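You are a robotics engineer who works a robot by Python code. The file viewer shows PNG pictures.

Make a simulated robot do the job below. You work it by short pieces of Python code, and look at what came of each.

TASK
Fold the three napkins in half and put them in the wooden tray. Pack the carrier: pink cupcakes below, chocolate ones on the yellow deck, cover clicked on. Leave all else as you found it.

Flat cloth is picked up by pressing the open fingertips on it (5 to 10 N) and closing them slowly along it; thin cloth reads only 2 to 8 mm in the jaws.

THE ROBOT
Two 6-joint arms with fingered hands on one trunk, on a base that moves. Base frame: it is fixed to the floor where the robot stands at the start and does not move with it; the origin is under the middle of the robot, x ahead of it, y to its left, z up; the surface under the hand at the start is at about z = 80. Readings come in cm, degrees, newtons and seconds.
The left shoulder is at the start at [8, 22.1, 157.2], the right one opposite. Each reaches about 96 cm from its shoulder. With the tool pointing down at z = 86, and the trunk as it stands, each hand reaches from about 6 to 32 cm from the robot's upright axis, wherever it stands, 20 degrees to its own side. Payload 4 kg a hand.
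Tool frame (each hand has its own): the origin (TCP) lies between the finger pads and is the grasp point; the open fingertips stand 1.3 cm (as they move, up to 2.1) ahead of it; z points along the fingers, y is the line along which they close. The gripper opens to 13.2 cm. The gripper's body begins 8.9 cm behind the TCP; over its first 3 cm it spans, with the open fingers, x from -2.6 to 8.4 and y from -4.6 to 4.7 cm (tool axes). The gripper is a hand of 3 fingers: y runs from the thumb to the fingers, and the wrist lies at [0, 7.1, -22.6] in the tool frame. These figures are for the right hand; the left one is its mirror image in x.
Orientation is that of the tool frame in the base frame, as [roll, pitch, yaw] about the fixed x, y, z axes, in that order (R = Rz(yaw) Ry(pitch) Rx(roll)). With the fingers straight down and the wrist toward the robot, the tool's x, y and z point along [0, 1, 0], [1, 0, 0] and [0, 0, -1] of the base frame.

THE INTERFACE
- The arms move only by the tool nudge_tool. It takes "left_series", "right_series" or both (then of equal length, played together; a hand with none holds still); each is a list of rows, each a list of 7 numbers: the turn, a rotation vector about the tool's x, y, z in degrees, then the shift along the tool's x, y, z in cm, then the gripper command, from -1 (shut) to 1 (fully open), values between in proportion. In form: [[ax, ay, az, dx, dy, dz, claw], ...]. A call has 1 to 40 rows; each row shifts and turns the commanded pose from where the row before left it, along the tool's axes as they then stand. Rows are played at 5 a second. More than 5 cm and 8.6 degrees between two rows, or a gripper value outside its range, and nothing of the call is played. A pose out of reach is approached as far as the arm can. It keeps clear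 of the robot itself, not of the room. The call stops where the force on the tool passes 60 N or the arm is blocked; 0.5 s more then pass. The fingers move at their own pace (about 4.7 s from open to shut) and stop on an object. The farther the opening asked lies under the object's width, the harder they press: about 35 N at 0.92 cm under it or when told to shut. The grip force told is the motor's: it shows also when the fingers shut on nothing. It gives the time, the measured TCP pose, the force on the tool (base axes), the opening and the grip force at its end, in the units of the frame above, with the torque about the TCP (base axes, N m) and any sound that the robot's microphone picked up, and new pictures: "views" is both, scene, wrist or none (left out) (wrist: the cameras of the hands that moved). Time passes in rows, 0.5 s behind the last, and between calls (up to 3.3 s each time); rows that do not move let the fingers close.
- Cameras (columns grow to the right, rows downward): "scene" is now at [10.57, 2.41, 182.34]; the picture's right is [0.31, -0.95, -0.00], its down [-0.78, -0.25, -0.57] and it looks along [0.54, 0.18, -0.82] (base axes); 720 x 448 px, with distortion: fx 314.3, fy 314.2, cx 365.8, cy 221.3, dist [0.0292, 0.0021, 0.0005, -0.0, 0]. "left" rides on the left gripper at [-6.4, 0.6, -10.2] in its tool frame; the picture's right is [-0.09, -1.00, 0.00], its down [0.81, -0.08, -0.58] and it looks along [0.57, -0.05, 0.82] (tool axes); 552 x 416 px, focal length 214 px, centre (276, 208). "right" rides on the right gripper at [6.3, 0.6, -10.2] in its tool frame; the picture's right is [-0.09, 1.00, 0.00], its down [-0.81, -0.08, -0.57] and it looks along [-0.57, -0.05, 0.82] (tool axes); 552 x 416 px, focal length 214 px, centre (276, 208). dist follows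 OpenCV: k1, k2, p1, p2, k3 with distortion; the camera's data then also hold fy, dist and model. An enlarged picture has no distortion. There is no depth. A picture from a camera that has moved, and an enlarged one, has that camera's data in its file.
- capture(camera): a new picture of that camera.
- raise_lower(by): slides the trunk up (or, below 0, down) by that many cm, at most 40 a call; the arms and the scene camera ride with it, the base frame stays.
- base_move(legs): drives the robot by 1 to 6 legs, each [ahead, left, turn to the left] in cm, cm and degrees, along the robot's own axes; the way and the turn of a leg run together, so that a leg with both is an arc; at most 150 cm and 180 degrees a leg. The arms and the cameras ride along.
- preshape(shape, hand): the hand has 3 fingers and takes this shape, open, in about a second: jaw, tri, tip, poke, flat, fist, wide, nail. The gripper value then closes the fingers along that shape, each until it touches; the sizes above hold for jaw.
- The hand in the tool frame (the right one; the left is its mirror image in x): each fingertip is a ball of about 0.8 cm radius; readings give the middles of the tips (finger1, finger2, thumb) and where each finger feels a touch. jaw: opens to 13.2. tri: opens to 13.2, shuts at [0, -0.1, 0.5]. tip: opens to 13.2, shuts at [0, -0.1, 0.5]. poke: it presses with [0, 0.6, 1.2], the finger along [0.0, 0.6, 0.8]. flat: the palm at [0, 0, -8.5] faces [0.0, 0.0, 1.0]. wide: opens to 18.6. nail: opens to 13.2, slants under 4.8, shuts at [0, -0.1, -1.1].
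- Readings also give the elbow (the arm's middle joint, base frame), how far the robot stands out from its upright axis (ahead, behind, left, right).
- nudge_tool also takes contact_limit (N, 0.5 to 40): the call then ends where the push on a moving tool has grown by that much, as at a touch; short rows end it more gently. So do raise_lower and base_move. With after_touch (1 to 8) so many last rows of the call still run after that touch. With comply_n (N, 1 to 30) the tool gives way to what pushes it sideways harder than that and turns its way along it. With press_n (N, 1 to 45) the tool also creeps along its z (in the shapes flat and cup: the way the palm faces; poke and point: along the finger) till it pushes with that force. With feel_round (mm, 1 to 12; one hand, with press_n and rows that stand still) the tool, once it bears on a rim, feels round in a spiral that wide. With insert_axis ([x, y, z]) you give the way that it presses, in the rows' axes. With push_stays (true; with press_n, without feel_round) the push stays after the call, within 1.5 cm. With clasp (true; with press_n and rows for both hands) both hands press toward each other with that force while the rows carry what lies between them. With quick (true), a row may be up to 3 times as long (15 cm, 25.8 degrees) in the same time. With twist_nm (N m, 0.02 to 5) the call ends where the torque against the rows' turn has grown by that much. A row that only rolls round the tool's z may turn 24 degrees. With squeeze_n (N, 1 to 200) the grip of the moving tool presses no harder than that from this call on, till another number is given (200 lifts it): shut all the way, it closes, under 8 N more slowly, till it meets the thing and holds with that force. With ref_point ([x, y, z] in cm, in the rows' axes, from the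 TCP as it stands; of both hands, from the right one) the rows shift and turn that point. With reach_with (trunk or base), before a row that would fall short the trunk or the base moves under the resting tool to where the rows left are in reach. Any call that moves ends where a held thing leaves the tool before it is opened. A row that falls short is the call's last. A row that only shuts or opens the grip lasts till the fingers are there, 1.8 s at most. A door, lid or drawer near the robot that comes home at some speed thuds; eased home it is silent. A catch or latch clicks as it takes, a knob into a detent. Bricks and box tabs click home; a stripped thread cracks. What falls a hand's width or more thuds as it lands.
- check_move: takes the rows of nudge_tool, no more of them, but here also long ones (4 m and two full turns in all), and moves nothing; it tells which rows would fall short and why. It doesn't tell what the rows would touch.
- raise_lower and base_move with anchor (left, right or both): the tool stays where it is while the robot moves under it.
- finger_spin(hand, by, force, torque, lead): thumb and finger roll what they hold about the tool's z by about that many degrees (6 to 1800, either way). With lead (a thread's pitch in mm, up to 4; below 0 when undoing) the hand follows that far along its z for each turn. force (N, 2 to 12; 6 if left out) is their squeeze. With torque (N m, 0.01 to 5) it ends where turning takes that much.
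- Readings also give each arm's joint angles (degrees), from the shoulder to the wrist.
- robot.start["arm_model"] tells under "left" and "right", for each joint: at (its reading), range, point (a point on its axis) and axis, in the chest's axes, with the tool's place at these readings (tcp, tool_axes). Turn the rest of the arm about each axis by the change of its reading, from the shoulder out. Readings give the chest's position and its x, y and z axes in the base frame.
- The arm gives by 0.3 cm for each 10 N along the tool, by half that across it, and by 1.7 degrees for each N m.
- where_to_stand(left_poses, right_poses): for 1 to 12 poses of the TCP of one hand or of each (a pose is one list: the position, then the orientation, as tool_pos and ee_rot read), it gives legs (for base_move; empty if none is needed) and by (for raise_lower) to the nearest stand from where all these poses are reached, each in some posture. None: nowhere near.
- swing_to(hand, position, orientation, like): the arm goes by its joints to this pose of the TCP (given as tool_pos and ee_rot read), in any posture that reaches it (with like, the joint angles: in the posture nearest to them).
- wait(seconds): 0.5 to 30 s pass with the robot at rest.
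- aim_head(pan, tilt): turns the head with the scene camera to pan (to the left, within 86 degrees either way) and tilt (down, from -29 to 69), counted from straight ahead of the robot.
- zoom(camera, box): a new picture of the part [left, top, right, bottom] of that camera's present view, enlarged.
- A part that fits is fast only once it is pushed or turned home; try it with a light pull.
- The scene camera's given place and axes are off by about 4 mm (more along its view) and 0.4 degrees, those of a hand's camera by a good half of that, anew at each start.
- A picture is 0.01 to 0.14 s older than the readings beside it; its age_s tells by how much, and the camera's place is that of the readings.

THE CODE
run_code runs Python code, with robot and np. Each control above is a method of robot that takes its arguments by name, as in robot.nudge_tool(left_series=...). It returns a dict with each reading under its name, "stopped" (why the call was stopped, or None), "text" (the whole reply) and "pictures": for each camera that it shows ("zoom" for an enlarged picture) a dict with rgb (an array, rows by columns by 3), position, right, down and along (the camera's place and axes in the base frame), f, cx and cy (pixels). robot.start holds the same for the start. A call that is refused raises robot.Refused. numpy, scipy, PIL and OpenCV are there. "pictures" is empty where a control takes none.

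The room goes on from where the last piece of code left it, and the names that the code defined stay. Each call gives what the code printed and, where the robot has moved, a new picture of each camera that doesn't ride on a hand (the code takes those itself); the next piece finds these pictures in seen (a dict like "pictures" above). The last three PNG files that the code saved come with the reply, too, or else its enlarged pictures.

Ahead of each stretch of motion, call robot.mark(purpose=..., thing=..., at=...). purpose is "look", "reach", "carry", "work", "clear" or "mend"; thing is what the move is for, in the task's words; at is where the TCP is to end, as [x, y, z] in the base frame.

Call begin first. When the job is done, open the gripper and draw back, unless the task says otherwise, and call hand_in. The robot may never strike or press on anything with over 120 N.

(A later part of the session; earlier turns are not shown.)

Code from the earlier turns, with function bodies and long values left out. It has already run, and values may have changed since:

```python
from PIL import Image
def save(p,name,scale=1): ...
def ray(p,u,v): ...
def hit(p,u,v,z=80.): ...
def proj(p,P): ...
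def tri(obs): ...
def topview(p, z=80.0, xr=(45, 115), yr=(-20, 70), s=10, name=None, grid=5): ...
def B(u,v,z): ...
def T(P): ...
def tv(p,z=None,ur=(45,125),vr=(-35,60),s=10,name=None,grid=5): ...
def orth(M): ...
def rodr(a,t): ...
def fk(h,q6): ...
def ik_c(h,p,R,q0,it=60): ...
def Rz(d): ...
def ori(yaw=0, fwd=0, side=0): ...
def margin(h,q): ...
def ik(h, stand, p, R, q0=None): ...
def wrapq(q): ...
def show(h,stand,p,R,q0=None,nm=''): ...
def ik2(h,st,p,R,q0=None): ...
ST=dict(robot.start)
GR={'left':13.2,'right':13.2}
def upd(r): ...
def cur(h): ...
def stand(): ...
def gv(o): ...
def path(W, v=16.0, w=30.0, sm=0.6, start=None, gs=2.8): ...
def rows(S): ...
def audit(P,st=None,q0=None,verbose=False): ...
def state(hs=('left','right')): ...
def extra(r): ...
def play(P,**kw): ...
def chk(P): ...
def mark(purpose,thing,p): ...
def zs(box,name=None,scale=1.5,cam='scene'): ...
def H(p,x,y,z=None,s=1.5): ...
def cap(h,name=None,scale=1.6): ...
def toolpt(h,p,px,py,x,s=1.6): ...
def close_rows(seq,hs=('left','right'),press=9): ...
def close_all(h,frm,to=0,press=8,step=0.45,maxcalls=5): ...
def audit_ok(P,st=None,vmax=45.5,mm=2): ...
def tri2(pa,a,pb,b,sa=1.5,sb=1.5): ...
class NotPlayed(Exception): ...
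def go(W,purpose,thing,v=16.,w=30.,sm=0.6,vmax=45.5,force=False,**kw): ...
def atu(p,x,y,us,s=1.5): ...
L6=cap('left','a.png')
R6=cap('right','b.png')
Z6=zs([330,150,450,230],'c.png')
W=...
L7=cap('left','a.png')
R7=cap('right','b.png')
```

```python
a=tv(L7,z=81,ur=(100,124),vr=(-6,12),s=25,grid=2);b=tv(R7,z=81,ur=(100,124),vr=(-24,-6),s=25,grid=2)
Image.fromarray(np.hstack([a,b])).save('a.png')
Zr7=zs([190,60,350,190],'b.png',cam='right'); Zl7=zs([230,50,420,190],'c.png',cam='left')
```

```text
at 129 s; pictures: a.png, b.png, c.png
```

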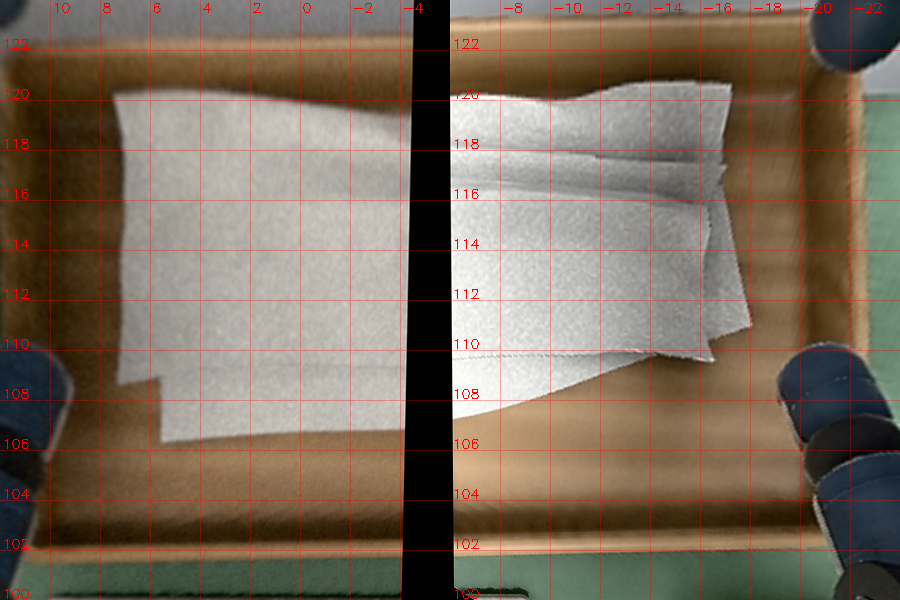

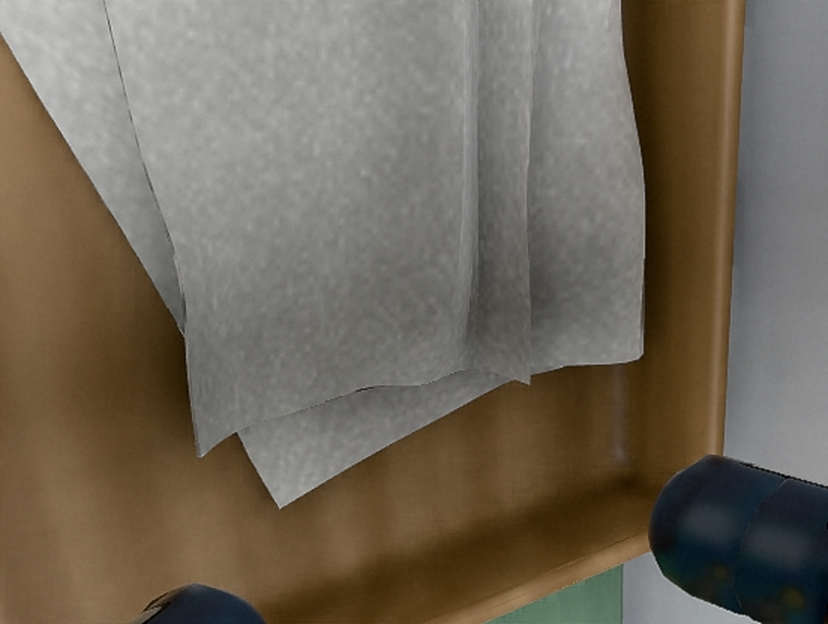

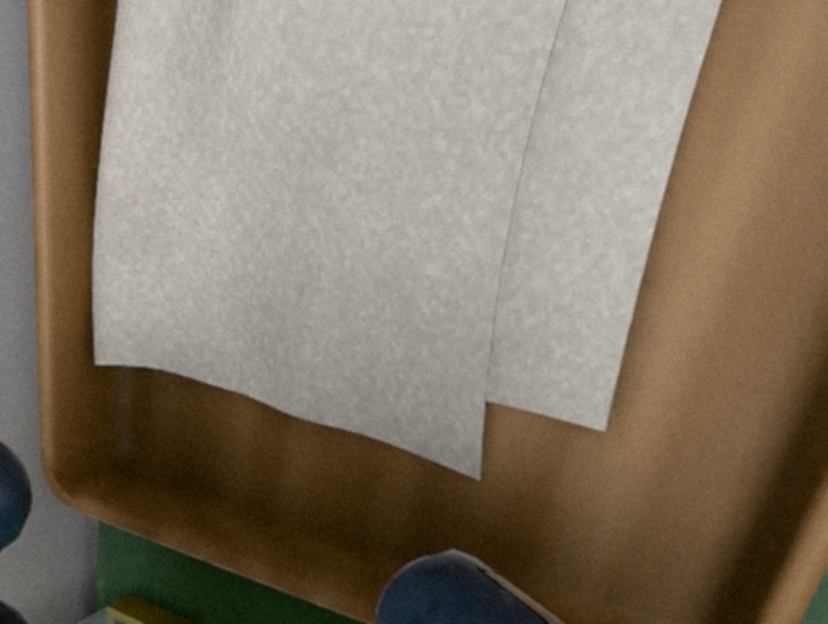

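```python
W={'left':[((110.9,6.55,87),ori(0,22),1.2,6),((110.9,6.55,83.6),ori(0,18),1.2,6)]}
r=go(W,'work','white napkin')
P=path({'left':[((110.9,6.55,81.7),ori(0,18),1.2,1.5)]},sm=0.2); r=play(P,contact_limit=3.0)
p,R=cur('left')
if r['stopped']:
    W={'left':[(p+np.array([-2.1,-0.8,-0.03]),R,1.2,2.5),(p+np.array([-2.1,-0.8,3]),R,1.2,5),((106,5,91),ori(0,33),3,10)]}
    r=go(W,'work','white napkin',sm=0.3)
L7=cap('left','b.png');tv(L7,z=81,ur=(100,124),vr=(-6,12),s=30,grid=2,name='a.png')
```

```text
left rows 12 margin (8, 'joint', 6, 'row', 4) err 0.0 arm max v 27.7 max u 117.7 elbow low 104 dq 5 q end [ -19.   32.   47.    7. -100.   19.]
  > left joints allow a turn about the tool's z of: [200.0, -150.0]
left miss [ 0.04 -0.09  0.05] deg 0.3
left T [110.94   6.46  83.65] z [ 0.31 -0.   -0.95] y [ 0.95 -0.    0.31] open 1.3 gf 0.1 F [ 0.2 -0.6  0.3] q [ -20.   31.   49.    7. -101.   20.]
stand [ 50.07   2.88  -0.2  146.93] t 131.6 stopped None
  > left joints allow a turn about the tool's z of: [190.0, -150.0]
  > stopped in row 7 (left hand): the force on the tool changed by as much as was asked; the commanded pose now lies on the row's line, as far along as the tool got
left miss [ 0.1  -0.01  0.85] deg 0.3
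left T [111.     6.54  82.55] z [ 0.31 -0.   -0.95] y [ 0.95 -0.    0.31] open 1.25 gf 0.0 F [ 0.8 -0.7  1.8] q [-19.  32.  46.   7. -98.  19.]
stand [ 50.1    2.87  -0.2  146.93] t 133.6 stopped stopped in row 7 (left hand): the force on the tool changed by as much as was asked; the commanded pose now lies on the row's line, as far along as the tool got
left rows 13 margin (7, 'joint', 6, 'row', 11) err 0.0 arm max v 27.7 max u 117.6 elbow low 103 dq 9 q end [ -25.   13.   87.    3. -107.   26.]
  > left joints allow a turn about the tool's z of: [200.0, -140.0]
left miss [-0.07  0.03  0.06] deg 0.3
left T [105.93   5.03  91.06] z [ 0.54 -0.   -0.84] y [ 0.84 -0.    0.54] open 2.92 gf 0.0 F [ 0.2 -0.1 -1.1] q [ -26.   13.   88.    3. -107.   26.]
stand [ 49.98   2.89  -0.2  146.93] t 136.7 stopped None
at 137 s; pictures: scene, b.png, a.png
```

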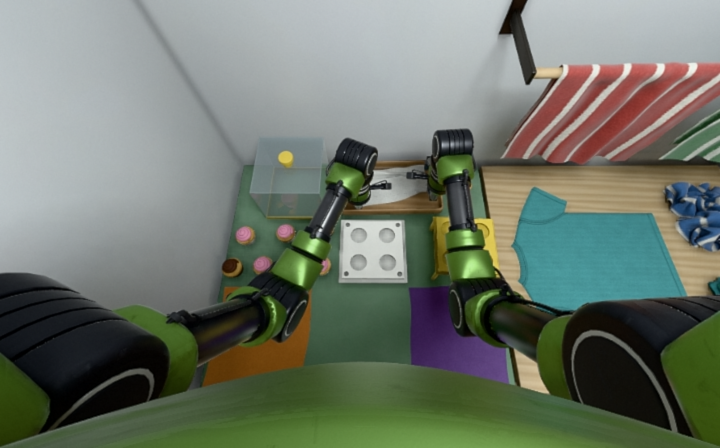

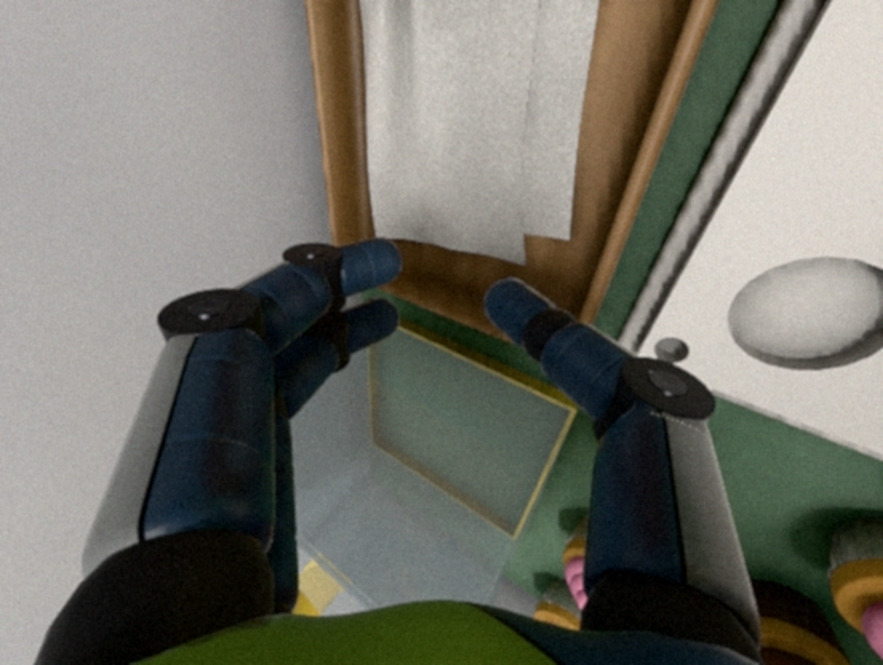

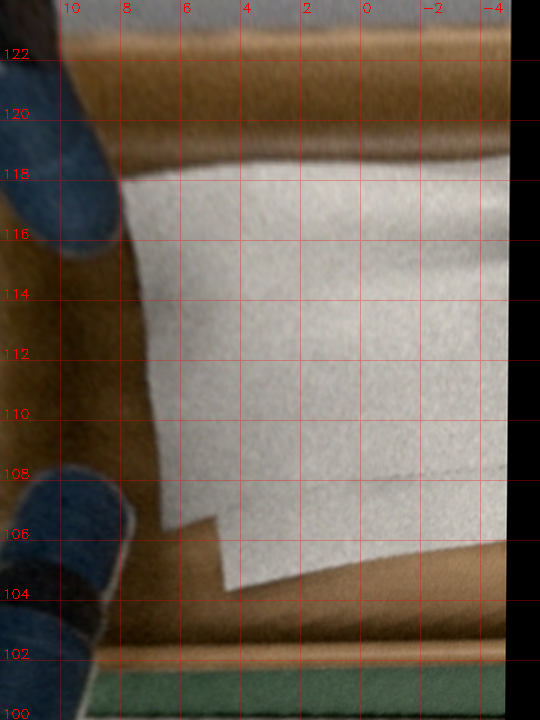

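```python
mark('reach','purple napkin',(66.5,-13.2,86))
r=upd(robot.raise_lower(by=9)); extra(r); state()
W={'left':[((92,-2,101),ori(0,36),5),((76,-10,98),ori(0,26),6.5),((67.5,-13.2,90),ori(0,8),6.5),((66.5,-13.2,86),ori(0,1.3),6.5,10)],
   'right':[((93,-22,101),ori(0,37),5),((76,-29,98),ori(0,30),6.5),((67.5,-31.3,90),ori(0,11),6.5),((66.3,-31.3,86),ori(0,1.3),6.5,10)]}
r=go(W,'reach','purple napkin',v=18)
L8=cap('left');R8=cap('right')
a=tv(L8,z=80.2,ur=(48,84),vr=(-26,-4),s=20,grid=2);b=tv(R8,z=80.2,ur=(48,84),vr=(-40,-18),s=20,grid=2)
Image.fromarray(np.hstack([a,b])).save('c.png')
Z8=zs([330,150,450,230],'b.png')
```

```text
left T [105.91   5.02  99.96] z [ 0.54 -0.   -0.84] y [ 0.84 -0.    0.54] open 2.92 gf 0.0 F [-0.3 -0.  -1. ] q [ -26.   13.   88.    3. -107.   26.]
right T [108.99 -15.93  99.9 ] z [ 0.53 -0.   -0.85] y [0.85 0.   0.53] open 4.35 gf 0.0 F [ 0.5 -0.7  0. ] q [  -4.   11.   90.    0. -109.    4.]
stand [ 49.97   2.89  -0.2  155.92] t 138.2 stopped None
left rows 19 margin (7, 'joint', 6, 'row', 9) err 0.0 arm max v 30.3 max u 106.7 elbow low 110 dq 6 q end [-68.   7.  72.  36. -94.  66.]
right rows 19 margin (5, 'joint', 6, 'row', 3) err 0.0 arm max v -0.3 max u 110.0 elbow low 110 dq 7 q end [  38.  -26.  102.  -24. -107.  -39.]
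right hand would fall short: row 10, 11, 12, 13 (row 10: the arm would meet the robot's body; short by 2.9 cm and 1.0 degrees; the last pose is in reach with the trunk moved by -75.0 cm; with reach_with the robot looks for a place from which the rows are in reach)
left fingertips at the last pose, as now bent (base frame): [[70.0, 7.6, 85.6], [69.2, 9.9, 85.5], [65.1, 7.3, 85.6]]
Traceback (most recent call last):
  File "code53", line 6, in <module>
    r=go(W,'reach','purple napkin',v=18)
  File "code45", line 7, in go
    raise NotPlayed()
NotPlayed
at 138 s; pictures: scene
```

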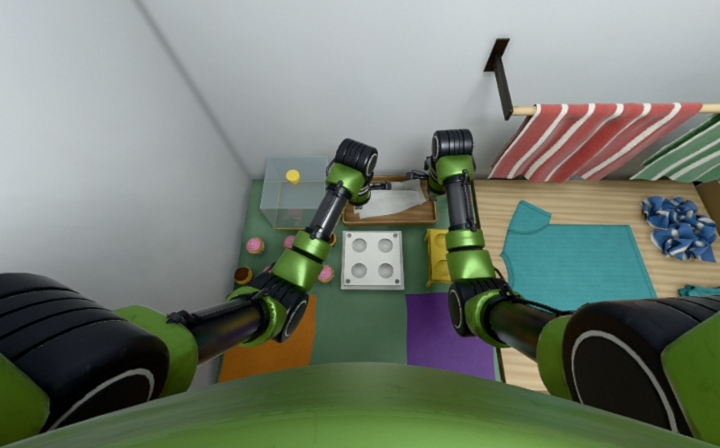

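```python
W={'left':[((92,2,100.5),ori(0,36),5),((76,-3,97),ori(0,27),6.5),((70,-9,89),ori(0,11),6.5),((66.5,-13.2,84.5),ori(0,1.3),6.5,10)],
   'right':[((93,-17.5,100.5),ori(0,37),5),((76,-22,96.5),ori(0,31),6.5),((70,-27.5,89),ori(0,14),6.5),((66.3,-31.3,84.5),ori(0,1.3),6.5,10)]}
r=go(W,'reach','purple napkin',v=18)
L8=cap('left');R8=cap('right')
a=tv(L8,z=80.2,ur=(48,84),vr=(-26,-4),s=20,grid=2);b=tv(R8,z=80.2,ur=(48,84),vr=(-40,-18),s=20,grid=2)
Image.fromarray(np.hstack([a,b])).save('c.png')
Z8=zs([330,150,450,230],'b.png')
```

```text
left rows 20 margin (7, 'joint', 6, 'row', 3) err 0.0 arm max v 35.0 max u 106.7 elbow low 110 dq 7 q end [-68.   8.  68.  36. -92.  64.]
right rows 20 margin (5, 'joint', 6, 'row', 3) err 0.0 arm max v -2.8 max u 110.0 elbow low 110 dq 7 q end [  38.  -25.   99.  -24. -105.  -38.]
left hand would fall short: row 16 (row 16: the arm would meet the other arm; short by 0.7 cm and 1.0 degrees; another posture of the arm reaches the last pose; with reach_with the robot looks for a place from which the rows are in reach)
right hand would fall short: row 12, 13, 14, 15, 16 (row 12: the arm would meet the robot's body; short by 1.3 cm and 1.0 degrees; another posture of the arm reaches the last pose; with reach_with the robot looks for a place from which the rows are in reach)
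Traceback (most recent call last):
  File "code54", line 4, in <module>
    r=go(W,'reach','purple napkin',v=18)
  File "code45", line 7, in go
    raise NotPlayed()
NotPlayed
at 138 s; pictures: scene
```

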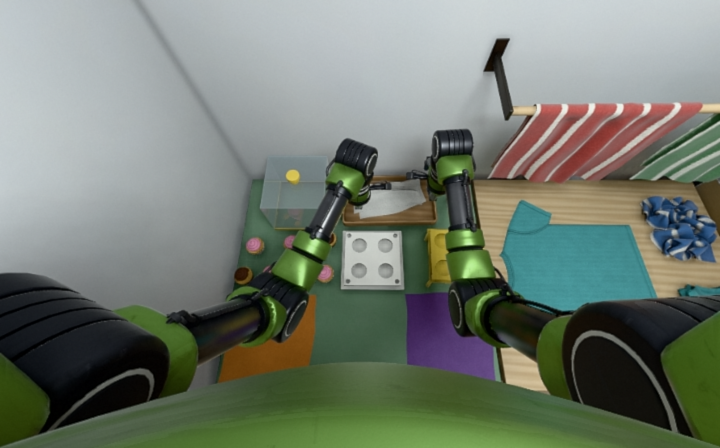

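```python
mark('reach','purple napkin',(66.5,-13.2,84.5))
r=upd(robot.base_move(legs=[[-9,-5,0]])); extra(r); state()
W={'left':[((86,-5,100),ori(0,36),5),((75,-10,96),ori(0,26),6.5),((68.5,-12.8,89),ori(0,10),6.5),((66.5,-13.2,84.5),ori(0,1.3),6.5,10)],
   'right':[((88,-24.5,100),ori(0,37),5),((75,-29,96),ori(0,30),6.5),((68.5,-31.2,89),ori(0,14),6.5),((66.3,-31.4,84.5),ori(0,1.3),6.5,10)]}
r=go(W,'reach','purple napkin',v=18)
L8=cap('left');R8=cap('right')
a=tv(L8,z=80.2,ur=(48,84),vr=(-26,-4),s=20,grid=2);b=tv(R8,z=80.2,ur=(48,84),vr=(-40,-18),s=20,grid=2)
Image.fromarray(np.hstack([a,b])).save('c.png')
Z8=zs([300,140,420,220],'b.png')
```

```text
left T [96.98  0.09 99.94] z [ 0.54 -0.   -0.84] y [0.84 0.   0.54] open 2.92 gf 0.2 F [-0.3 -0.1  0.4] q [ -26.   13.   88.    3. -107.   26.]
right T [100.05 -20.93  99.91] z [ 0.53 -0.   -0.85] y [0.85 0.   0.53] open 4.35 gf 0.0 F [ 0.9 -0.9  0.4] q [  -4.   11.   91.    0. -109.    4.]
stand [ 41.13  -2.05  -0.   155.9 ] t 140.3 stopped None
left rows 16 margin (8, 'joint', 6, 'row', 0) err 0.0 arm max v 25.4 max u 97.7 elbow low 110 dq 6 q end [ -54.    8.   68.   31. -100.   52.]
right rows 16 margin (1, 'joint', 6, 'row', 16) err 0.0 arm max v -12.9 max u 101.1 elbow low 110 dq 6 q end [  17.  -17.   93.  -11. -114.  -18.]
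Traceback (most recent call last):
  File "code55", line 6, in <module>
    r=go(W,'reach','purple napkin',v=18)
  File "code45", line 7, in go
    raise NotPlayed()
NotPlayed
at 140 s; pictures: scene
```

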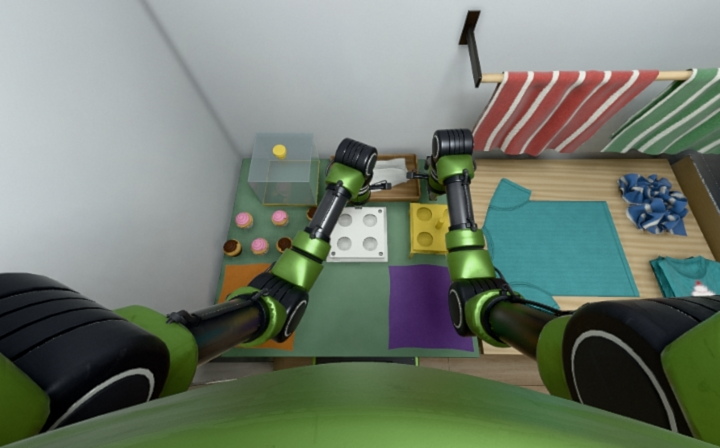

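```python
W={'left':[((86,-5,100),ori(0,36),5),((75,-10,96),ori(0,26),6.5),((68.5,-12.8,89),ori(0,12),6.5),((66.5,-13.2,84.5),ori(0,3),6.5,10)],
   'right':[((88,-24.5,100),ori(0,37),5),((75,-29,96),ori(0,30),6.5),((68.5,-31.2,89),ori(0,16),6.5),((66.3,-31.4,84.5),ori(0,5),6.5,10)]}
r=go(W,'reach','purple napkin',v=18)
L8=cap('left');R8=cap('right')
a=tv(L8,z=80.2,ur=(48,84),vr=(-26,-4),s=20,grid=2);b=tv(R8,z=80.2,ur=(48,84),vr=(-40,-18),s=20,grid=2)
Image.fromarray(np.hstack([a,b])).save('c.png')
Z8=zs([315,145,425,215],'b.png')
```

```text
left rows 16 margin (8, 'joint', 6, 'row', 0) err 0.0 arm max v 25.4 max u 97.7 elbow low 110 dq 6 q end [-55.   7.  69.  30. -99.  53.]
right rows 16 margin (5, 'joint', 6, 'row', 16) err 0.0 arm max v -12.6 max u 101.1 elbow low 110 dq 6 q end [  18.  -19.   95.  -11. -110.  -18.]
  > left joints allow a turn about the tool's z of: [240.0, -110.0]
  > right joints allow a turn about the tool's z of: [110.0, -130.0]
left miss [-0.14 -0.08  0.05] deg 0.3
right miss [-0.16 -0.14 -0.03] deg 0.3
left T [ 66.36 -13.28  84.55] z [ 0.06  0.   -1.  ] y [1.   0.   0.06] open 6.47 gf 0.2 F [ 1.  -0.4 -0.1] q [-55.   7.  70.  30. -99.  54.]
right T [ 66.14 -31.54  84.47] z [ 0.09  0.   -1.  ] y [1.   0.   0.09] open 6.42 gf 0.0 F [ 0.3 -0.2  0.3] q [  18.  -19.   96.  -11. -110.  -19.]
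stand [ 40.66  -2.22  -0.   155.9 ] t 143.8 stopped None
at 144 s; pictures: scene, c.png, b.png
```

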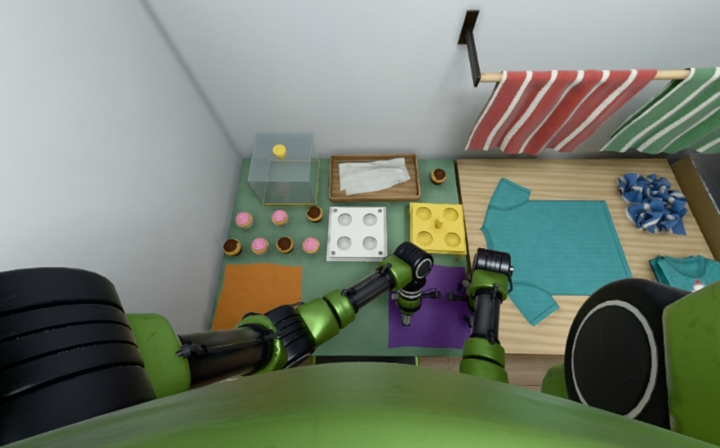

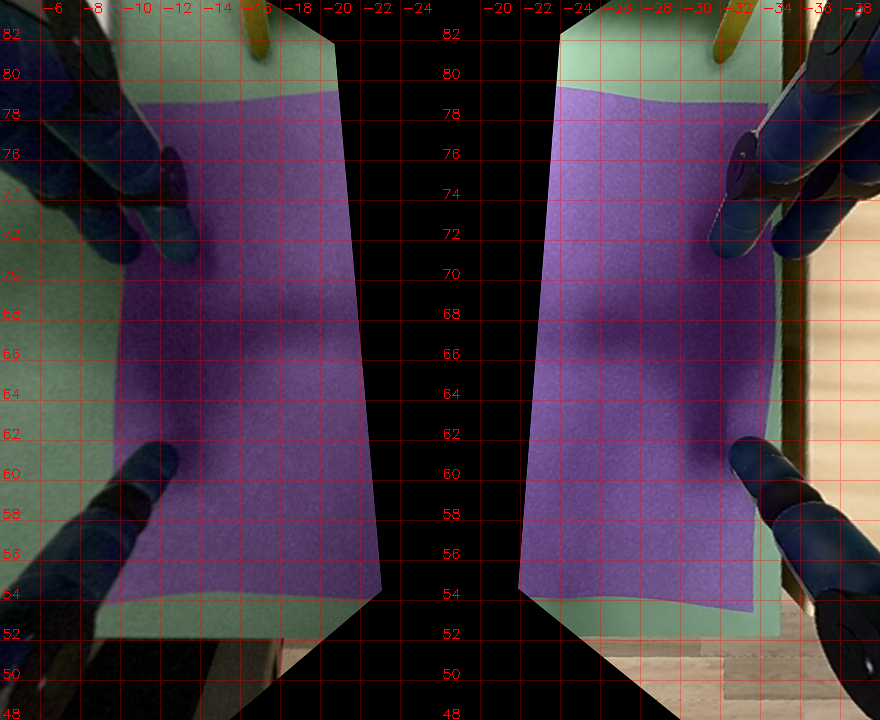

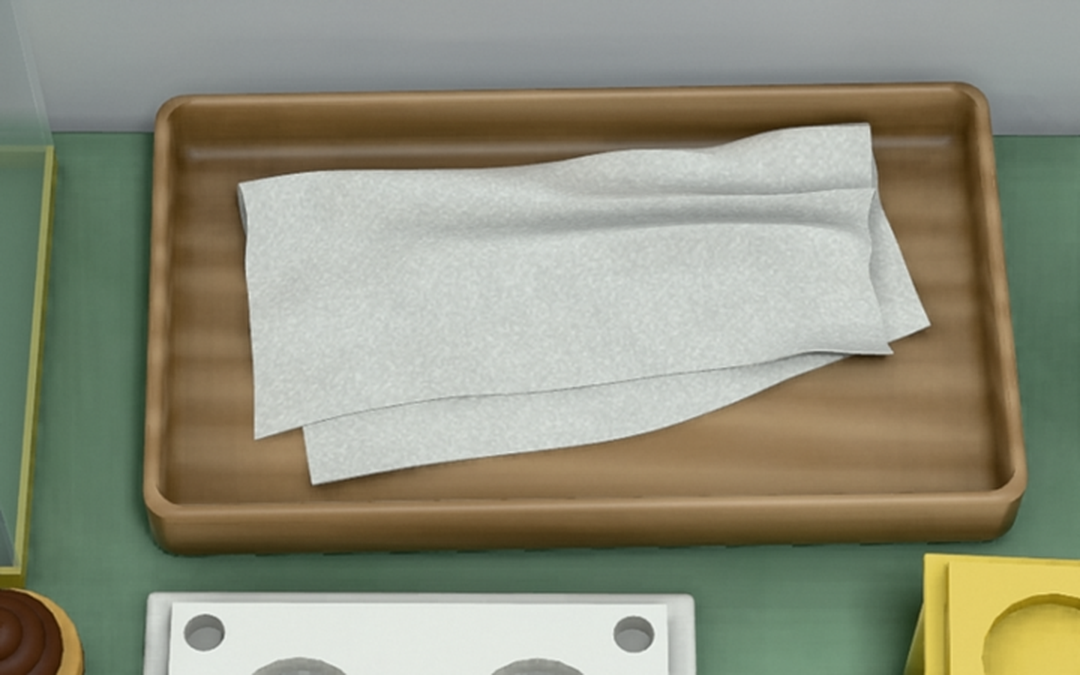

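```python
W={'left':[((66.5,-13.4,82.0),ori(0,1.0),6.5,7)],'right':[((66.3,-31.45,82.0),ori(0,1.0),6.5,7)]}
r=go(W,'reach','purple napkin')
mark('work','purple napkin',(66.5,-13.4,81.4))
r=close_rows([6.5]*8+[6.1,5.7,5.3,4.9,4.5,4.1,3.7],press=8)
_=cap('left','a.png');_=cap('right','b.png')
```

```text
left rows 5 margin (16, 'joint', 6, 'row', 0) err 0.0 arm max v 20.9 max u 80.2 elbow low 111 dq 3 q end [-53.  11.  60.  31. -95.  49.]
right rows 5 margin (5, 'joint', 6, 'row', 4) err 0.0 arm max v -13.9 max u 80.0 elbow low 111 dq 3 q end [  16.  -15.   87.  -11. -110.  -16.]
  > left joints allow a turn about the tool's z of: [230.0, -110.0]
  > right joints allow a turn about the tool's z of: [130.0, -140.0]
left miss [-0.02  0.   -0.02] deg 0.3
right miss [0.07 0.02 0.01] deg 0.1
left T [ 66.48 -13.4   81.98] z [ 0.01 -0.   -1.  ] y [1.   0.   0.01] open 6.47 gf 0.0 F [ 0.5  0.  -0.1] q [-54.  10.  60.  31. -95.  50.]
right T [ 66.37 -31.43  82.01] z [ 0.02  0.   -1.  ] y [ 1.   -0.    0.02] open 6.42 gf 0.1 F [-0.2 -0.3  0.6] q [  17.  -15.   87.  -11. -110.  -17.]
stand [ 40.69  -2.23  -0.   155.9 ] t 145.3 stopped None
  > left_mean force: [1.11, 0.86, 5.78]
  > left_touch: [-, -, [0.29, -3.22, 1.29]]
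  > right_mean force: [0.71, -0.12, 5.72]
  > right_touch: [-, -, [0.12, -1.98, 1.27]]
  > left joints allow a turn about the tool's z of: [230.0, -110.0]
  > right joints allow a turn about the tool's z of: [130.0, -140.0]
  > stopped in row 13 (left hand): the held thing left the tool; the commanded pose is now the measured one
left T [ 66.57 -13.59  81.41] z [ 0.02 -0.01 -1.  ] y [1.   0.   0.02] open 4.78 gf 0.1 F [ 1.1 -0.2  8.8] q [-54.  11.  58.  31. -94.  49.]
right T [ 66.48 -31.43  81.36] z [ 0.02 -0.   -1.  ] y [1.   0.   0.02] open 2.92 gf 3.0 F [1.3 0.6 4.4] q [  16.  -15.   86.  -11. -108.  -16.]
stand [ 40.62  -2.17  -0.   155.91] t 150.2 stopped stopped in row 13 (left hand): the held thing left the tool; the commanded pose is now the measured one
[[[-1.21, 3.15, 0.47], [1.23, 3.42, 0.52], [-0.05, -3.02, 0.35]], [[1.24, 2.06, 0.43], [-1.27, 2.31, 0.44], [-0.01, -1.88, 0.3]]]
at 150 s; pictures: scene, a.png, b.png
```

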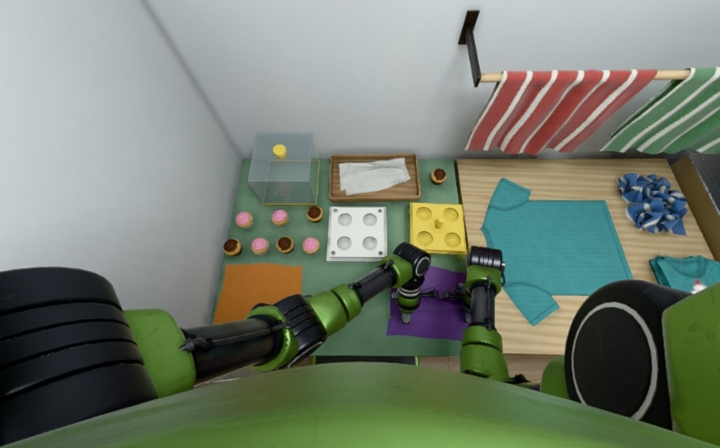

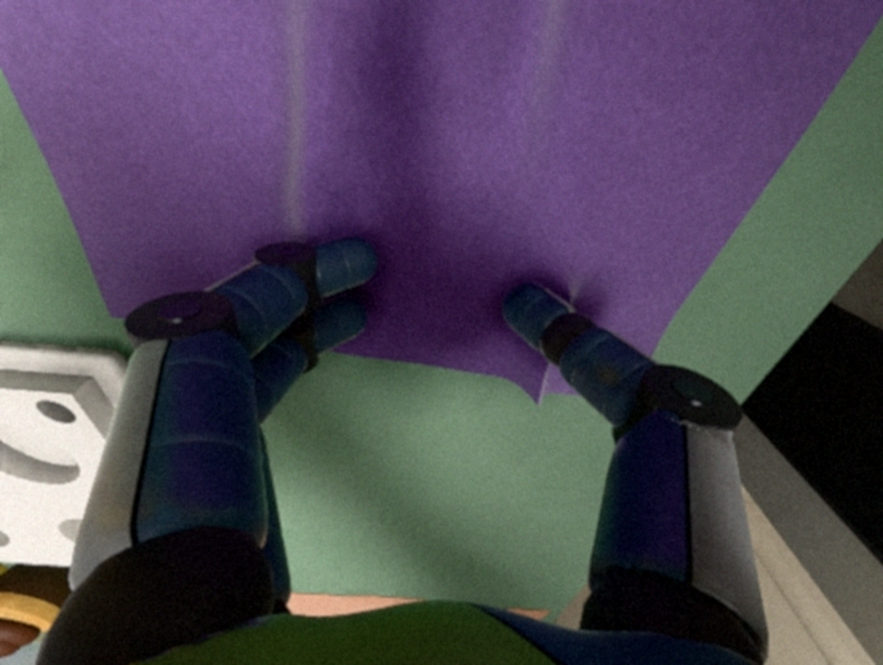

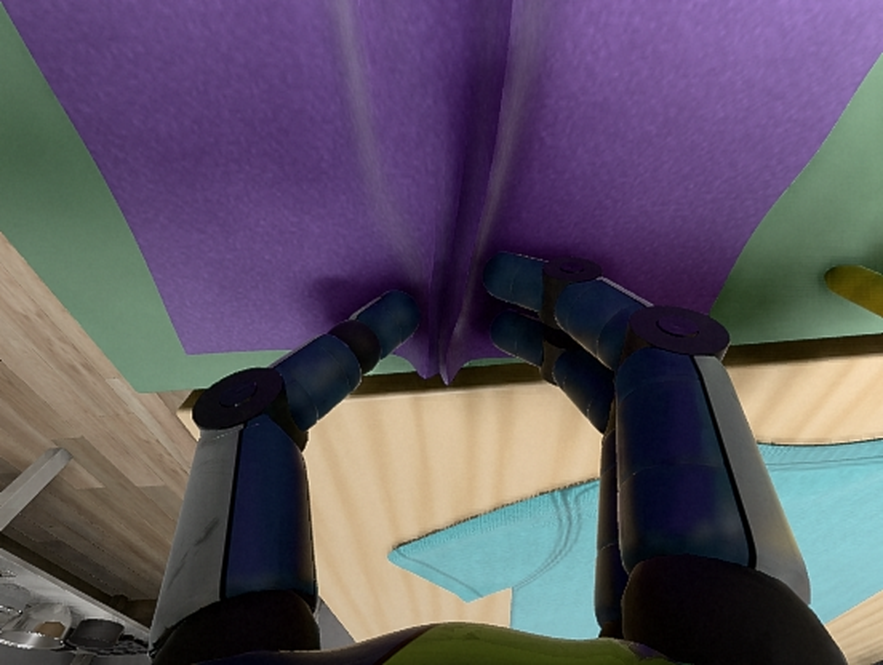

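```python
def close2(ol,orr,press=8,step=0.45,stop_l=0,stop_r=0,hold=2):
    def sq(o,stop):
        s=[o]*hold+[float(x) for x in np.arange(o-step,max(stop,1.2)-1e-6,-step)]
        if stop<1.2: s+=[0,0,0]
        return s if o>0 else [0]
    a,b=sq(ol,stop_l),sq(orr,stop_r); n=max(len(a),len(b)); a+=[a[-1]]*(n-len(a)); b+=[b[-1]]*(n-len(b))
    r=upd(robot.nudge_tool(left_series=[[0,0,0,0,0,0,gv(o)] for o in a],right_series=[[0,0,0,0,0,0,gv(o)] for o in b],press_n=press)); extra(r)
    GR.update(left=a[-1],right=b[-1]); state(); print(ST['left_fingertips'],ST['right_fingertips']); return r
r=close2(4.6,2.9,press=7,stop_l=2.7)
_=cap('left','a.png');_=cap('right','b.png')
```

```text
> left_mean force: [0.77, -0.55, 3.63]
  > left_touch: [-, -, [0.15, -2.87, 1.33]]
  > right_mean force: [1.18, 0.14, 4.86]
  > left joints allow a turn about the tool's z of: [230.0, -110.0]
  > right joints allow a turn about the tool's z of: [130.0, -140.0]
  > stopped in row 4 (left hand): the held thing left the tool; the commanded pose is now the measured one
left T [ 66.61 -13.61  81.48] z [ 0.02 -0.01 -1.  ] y [1.   0.   0.02] open 4.22 gf 0.2 F [2.  0.2 9.3] q [-54.  11.  58.  31. -94.  49.]
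right T [ 66.46 -31.48  81.25] z [ 0.02 -0.   -1.  ] y [1.   0.   0.02] open 1.05 gf 4.9 F [-0.4  0.6  5.4] q [  17.  -14.   86.  -11. -108.  -16.]
stand [ 40.6   -2.14  -0.   155.91] t 153.4 stopped stopped in row 4 (left hand): the held thing left the tool; the commanded pose is now the measured one
[[-1.2, 3.2, 0.61], [1.25, 3.21, 0.49], [0.05, -2.78, 0.38]] [[1.2, 0.8, 0.35], [-1.2, 0.91, 0.29], [-0.07, -0.89, 0.09]]
at 154 s; pictures: scene, a.png, b.png
```

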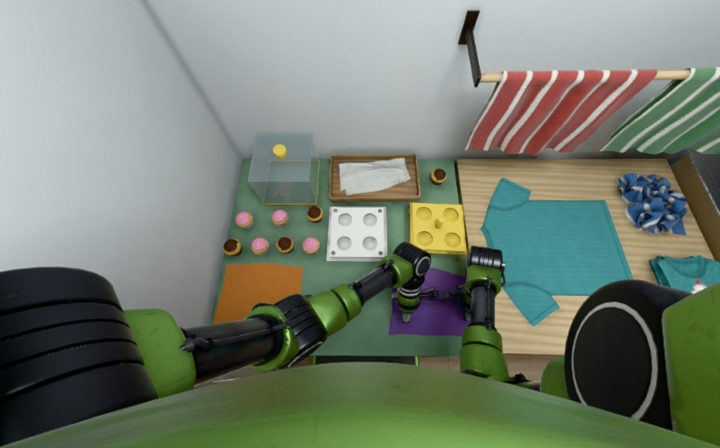

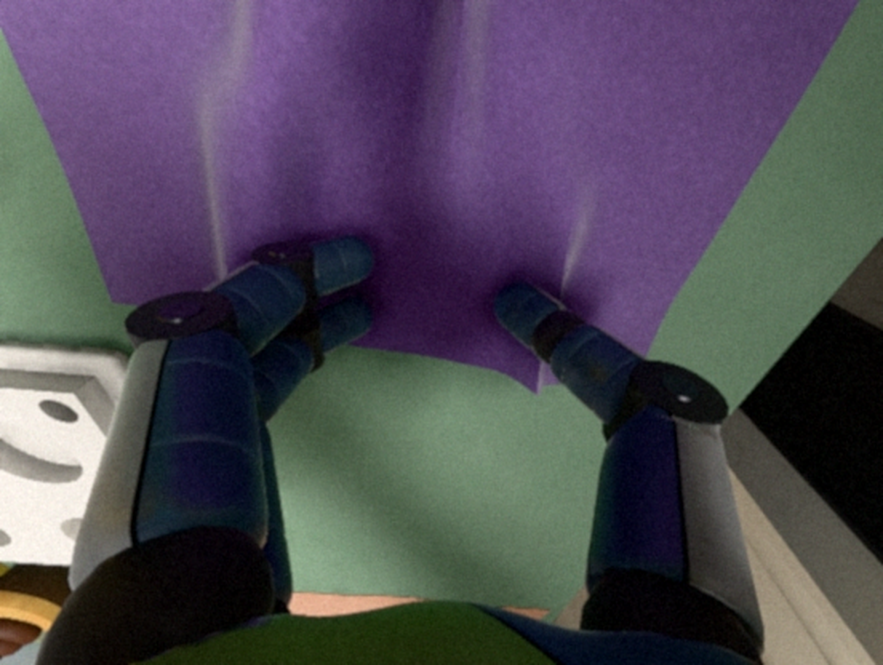

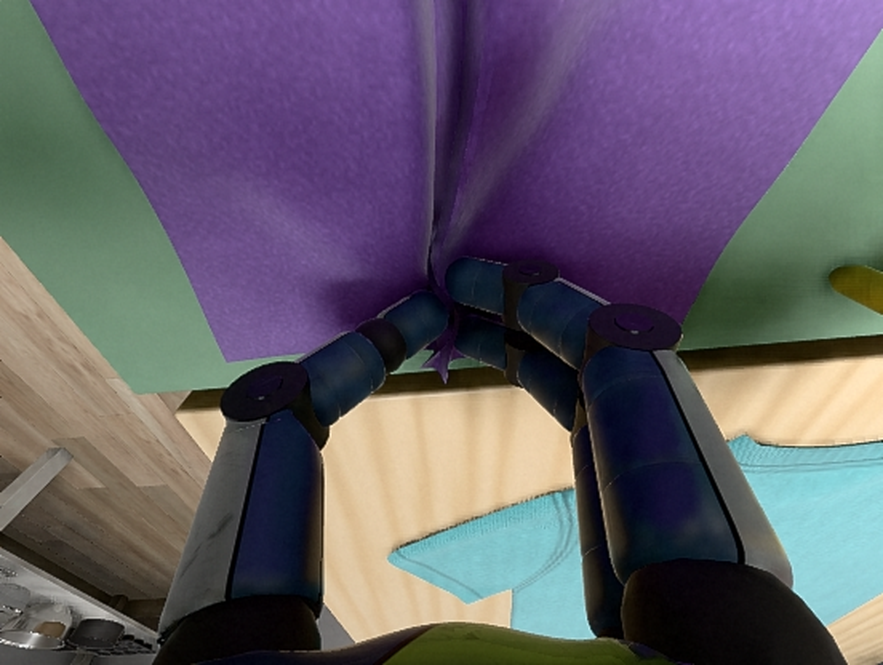

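```python
r=close_rows([0,0,0],('right',),press=5)
r=close_all('left',4.2,to=2.6,press=7,maxcalls=1)
_=cap('left','a.png');_=cap('right','b.png');_=zs([380,255,490,345],'c.png')
```

```text
> left_mean force: [4.45, 1.44, 10.74]
  > left_touch: [-, -, [0.24, -3.17, 1.46]]
  > right_mean force: [0.52, 0.73, 3.52]
  > right joints allow a turn about the tool's z of: [130.0, -140.0]
right T [ 66.54 -31.46  81.18] z [ 0.02  0.   -1.  ] y [1.   0.   0.02] open 0.85 gf 35.0 F [0.9 1.2 4.3] q [  17.  -14.   85.  -11. -108.  -16.]
stand [ 40.64  -2.15  -0.   155.91] t 155.1 stopped None
[[[1.17, 0.64, 0.19], [-1.18, 0.71, 0.22], [-0.03, -0.43, 0.01]]]
  > left_mean force: [2.36, 0.0, 5.03]
  > left_touch: [-, -, [0.26, -2.36, 1.38]]
  > right_mean force: [0.18, 1.24, 4.4]
  > left joints allow a turn about the tool's z of: [230.0, -110.0]
  > stopped in row 5 (left hand): the held thing left the tool; the commanded pose is now the measured one
left T [ 66.62 -13.61  81.42] z [ 0.02 -0.01 -1.  ] y [1.   0.   0.02] open 3.15 gf 0.1 F [1.1 0.4 9.1] q [-54.  11.  58.  31. -94.  49.]
stand [ 40.63  -2.2   -0.   155.91] t 156.9 stopped stopped in row 5 (left hand): the held thing left the tool; the commanded pose is now the measured one
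[[[-1.24, 2.33, 0.52], [1.22, 2.21, 0.43], [0.0, -2.31, 0.3]]]
at 157 s; pictures: scene, a.png, b.png, c.png
```

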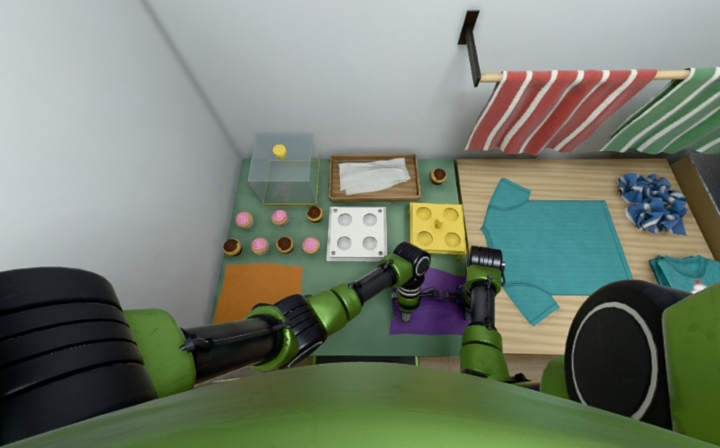

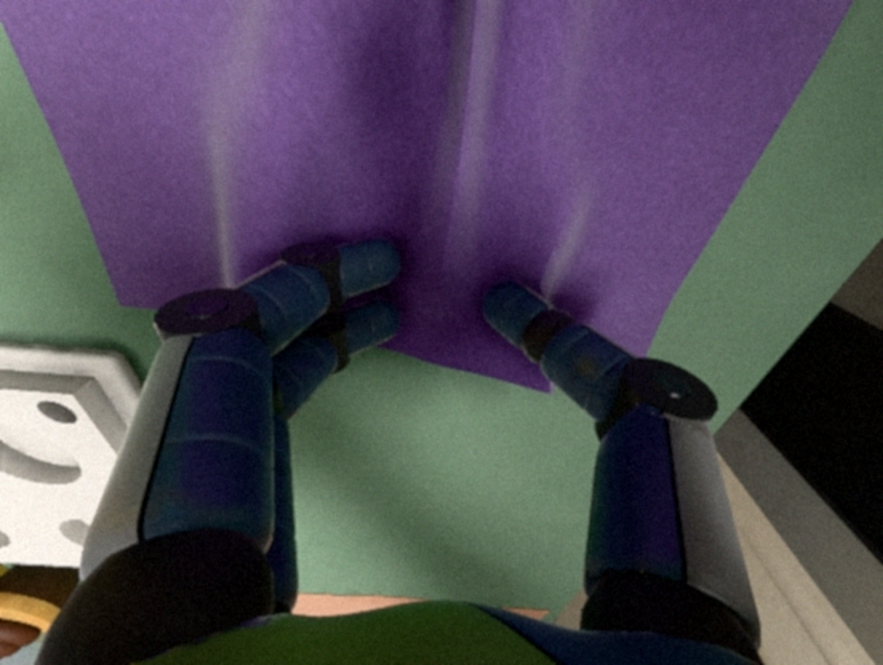

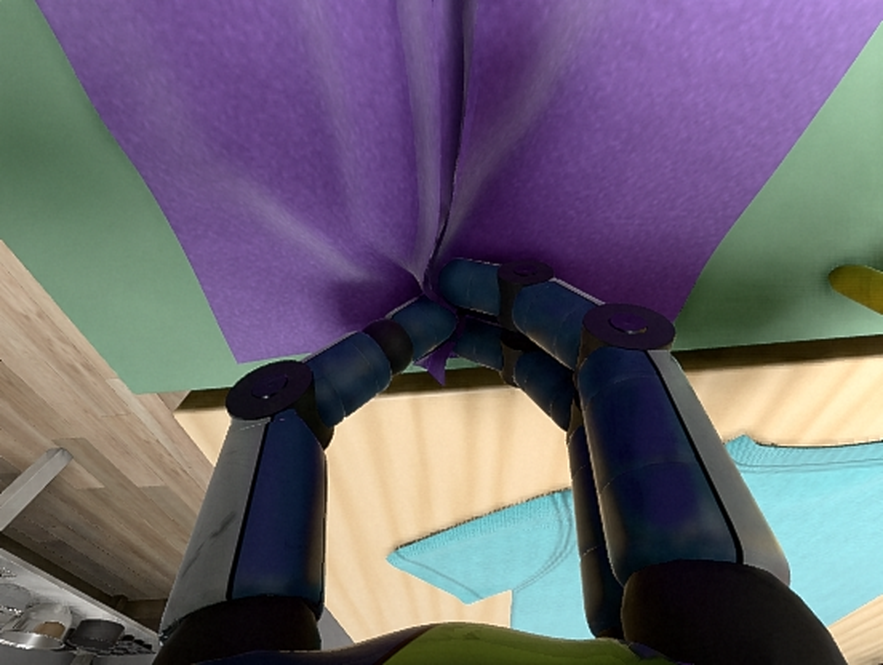

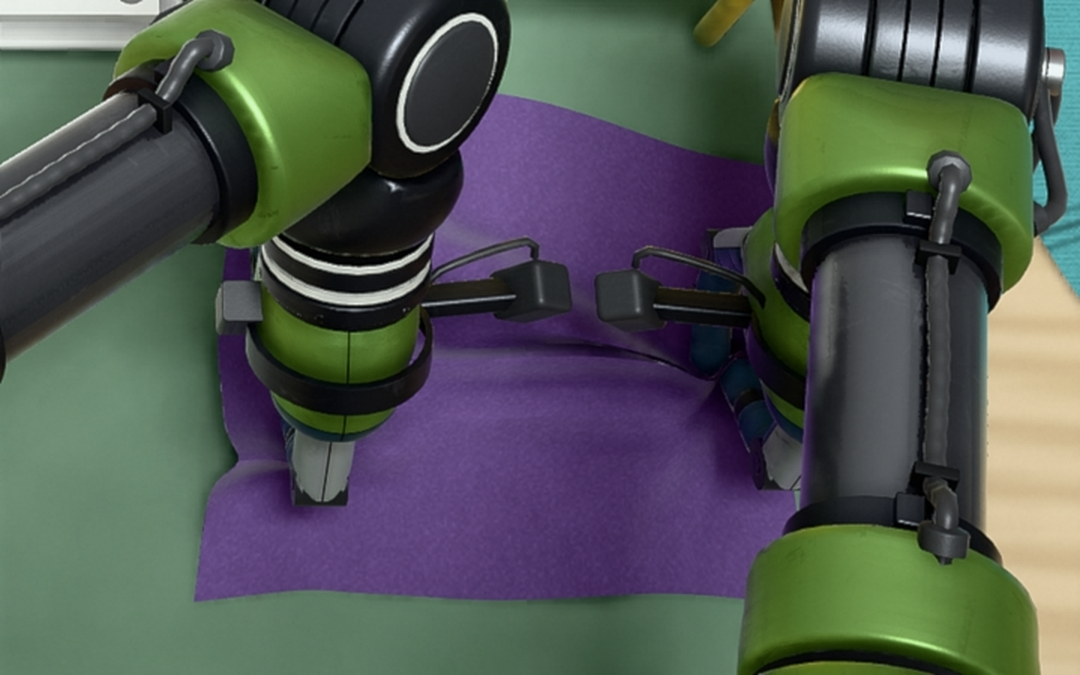

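```python
L8=cap('left');R8=cap('right')
a=tv(L8,z=80.2,ur=(48,84),vr=(-26,-4),s=20,grid=2);b=tv(R8,z=80.2,ur=(48,84),vr=(-40,-18),s=20,grid=2)
Image.fromarray(np.hstack([a,b])).save('c.png')
def enh(p,name,scale=1.5,g=0.6):
    a=p['rgb'].astype(float); lo,hi=np.percentile(a,1),np.percentile(a,99.5); a=np.clip((a-lo)/(hi-lo),0,1)**g*255
    im=Image.fromarray(a.astype(np.uint8)); im.resize((int(im.width*scale),int(im.height*scale)),Image.LANCZOS).save(name)
enh(zs([180,110,400,275],cam='left'),'a.png')
Zp=zs([385,270,455,345],'b.png')
```

```text
at 157 s; pictures: c.png, a.png, b.png
```

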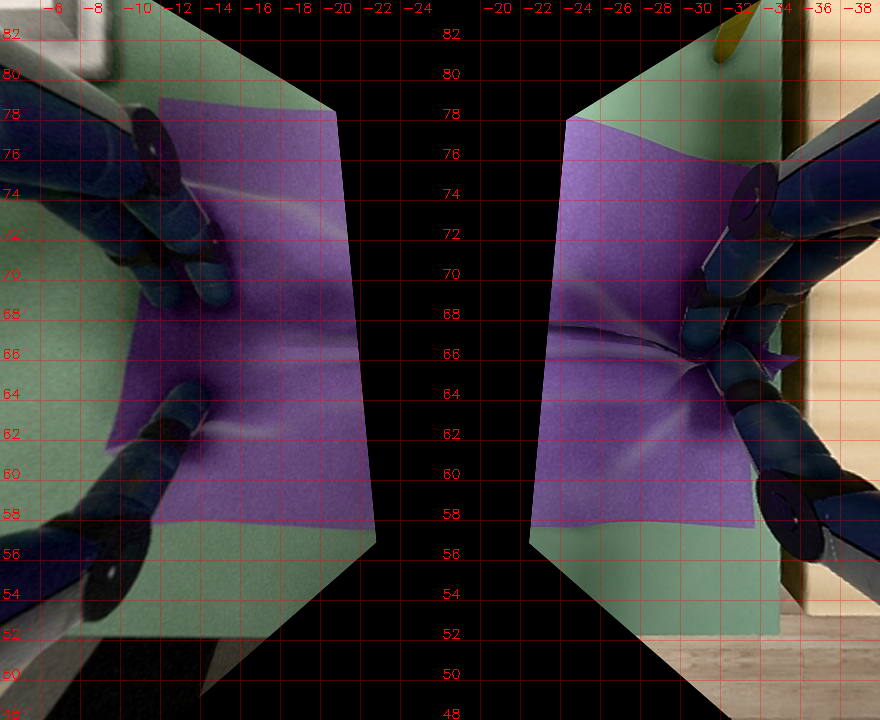

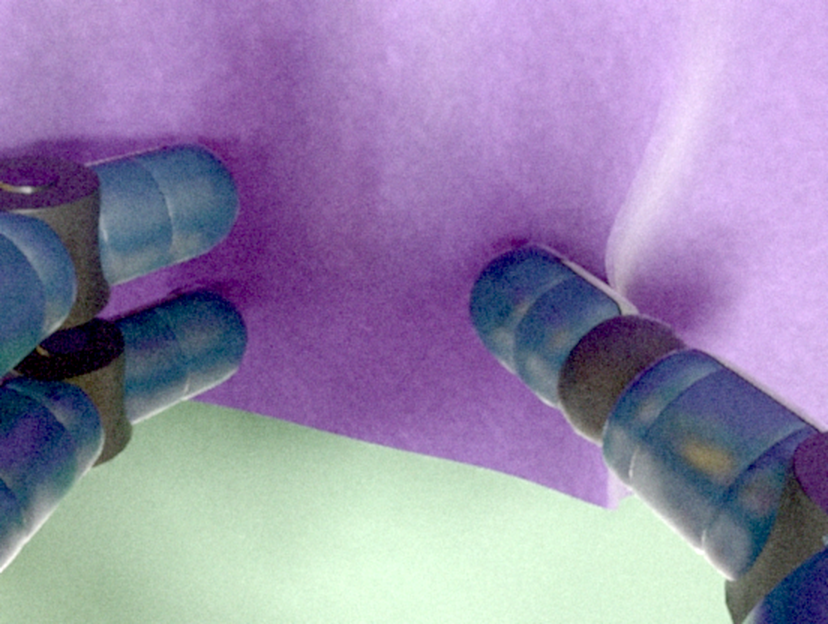

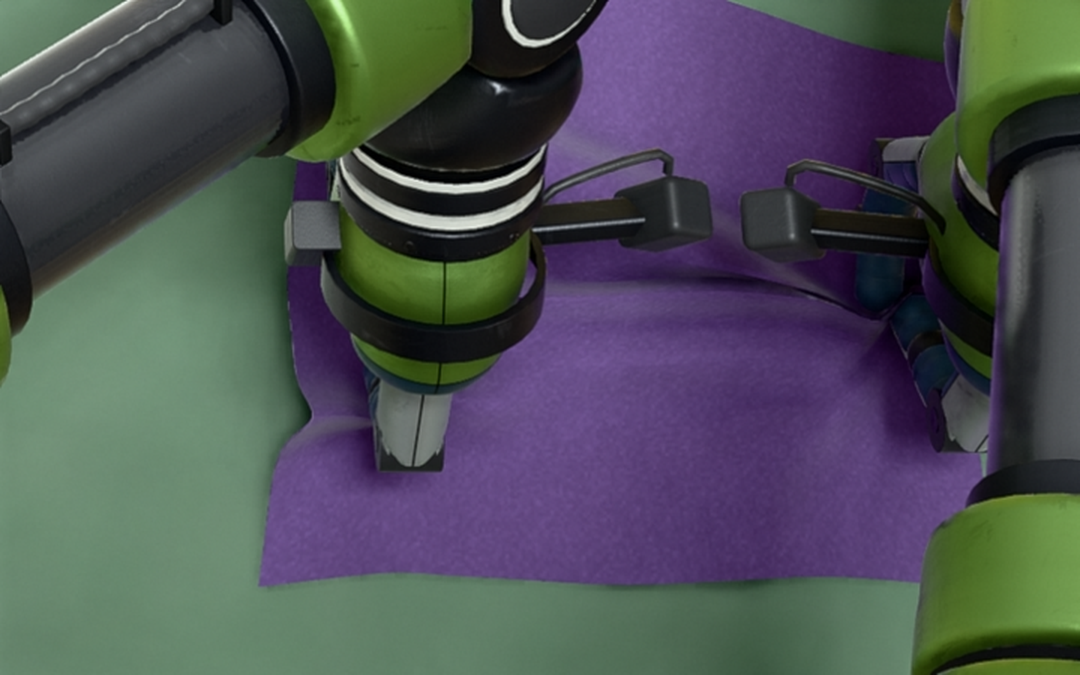

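```python
GR['left']=3.1
W={'left':[((66.7,-13.6,82.9),ori(0,1.0),3.1,4),((67.6,-13.7,83.0),ori(0,0.5),6.0,1.0)]}
r=go(W,'reach','purple napkin',sm=0.3)
L8=cap('left')
tv(L8,z=80.2,ur=(48,84),vr=(-26,-4),s=20,grid=2,name='c.png')
enh(zs([180,110,400,275],cam='left'),'a.png')
Zp=zs([385,270,455,345],'b.png')
```

```text
left rows 8 margin (18, 'joint', 6, 'row', 8) err 0.0 arm max v 19.4 max u 81.5 elbow low 112 dq 2 q end [-52.  12.  60.  31. -97.  49.]
  > left joints allow a turn about the tool's z of: [230.0, -110.0]
left miss [-0.1   0.13 -0.26] deg 0.4
left T [ 67.5  -13.57  82.74] z [ 0.01  0.01 -1.  ] y [1.   0.   0.01] open 5.95 gf 0.1 F [0.2 0.3 0. ] q [-53.  11.  60.  30. -97.  50.]
stand [ 40.68  -2.22  -0.   155.9 ] t 159.1 stopped None
at 159 s; pictures: scene, c.png, a.png, b.png
```

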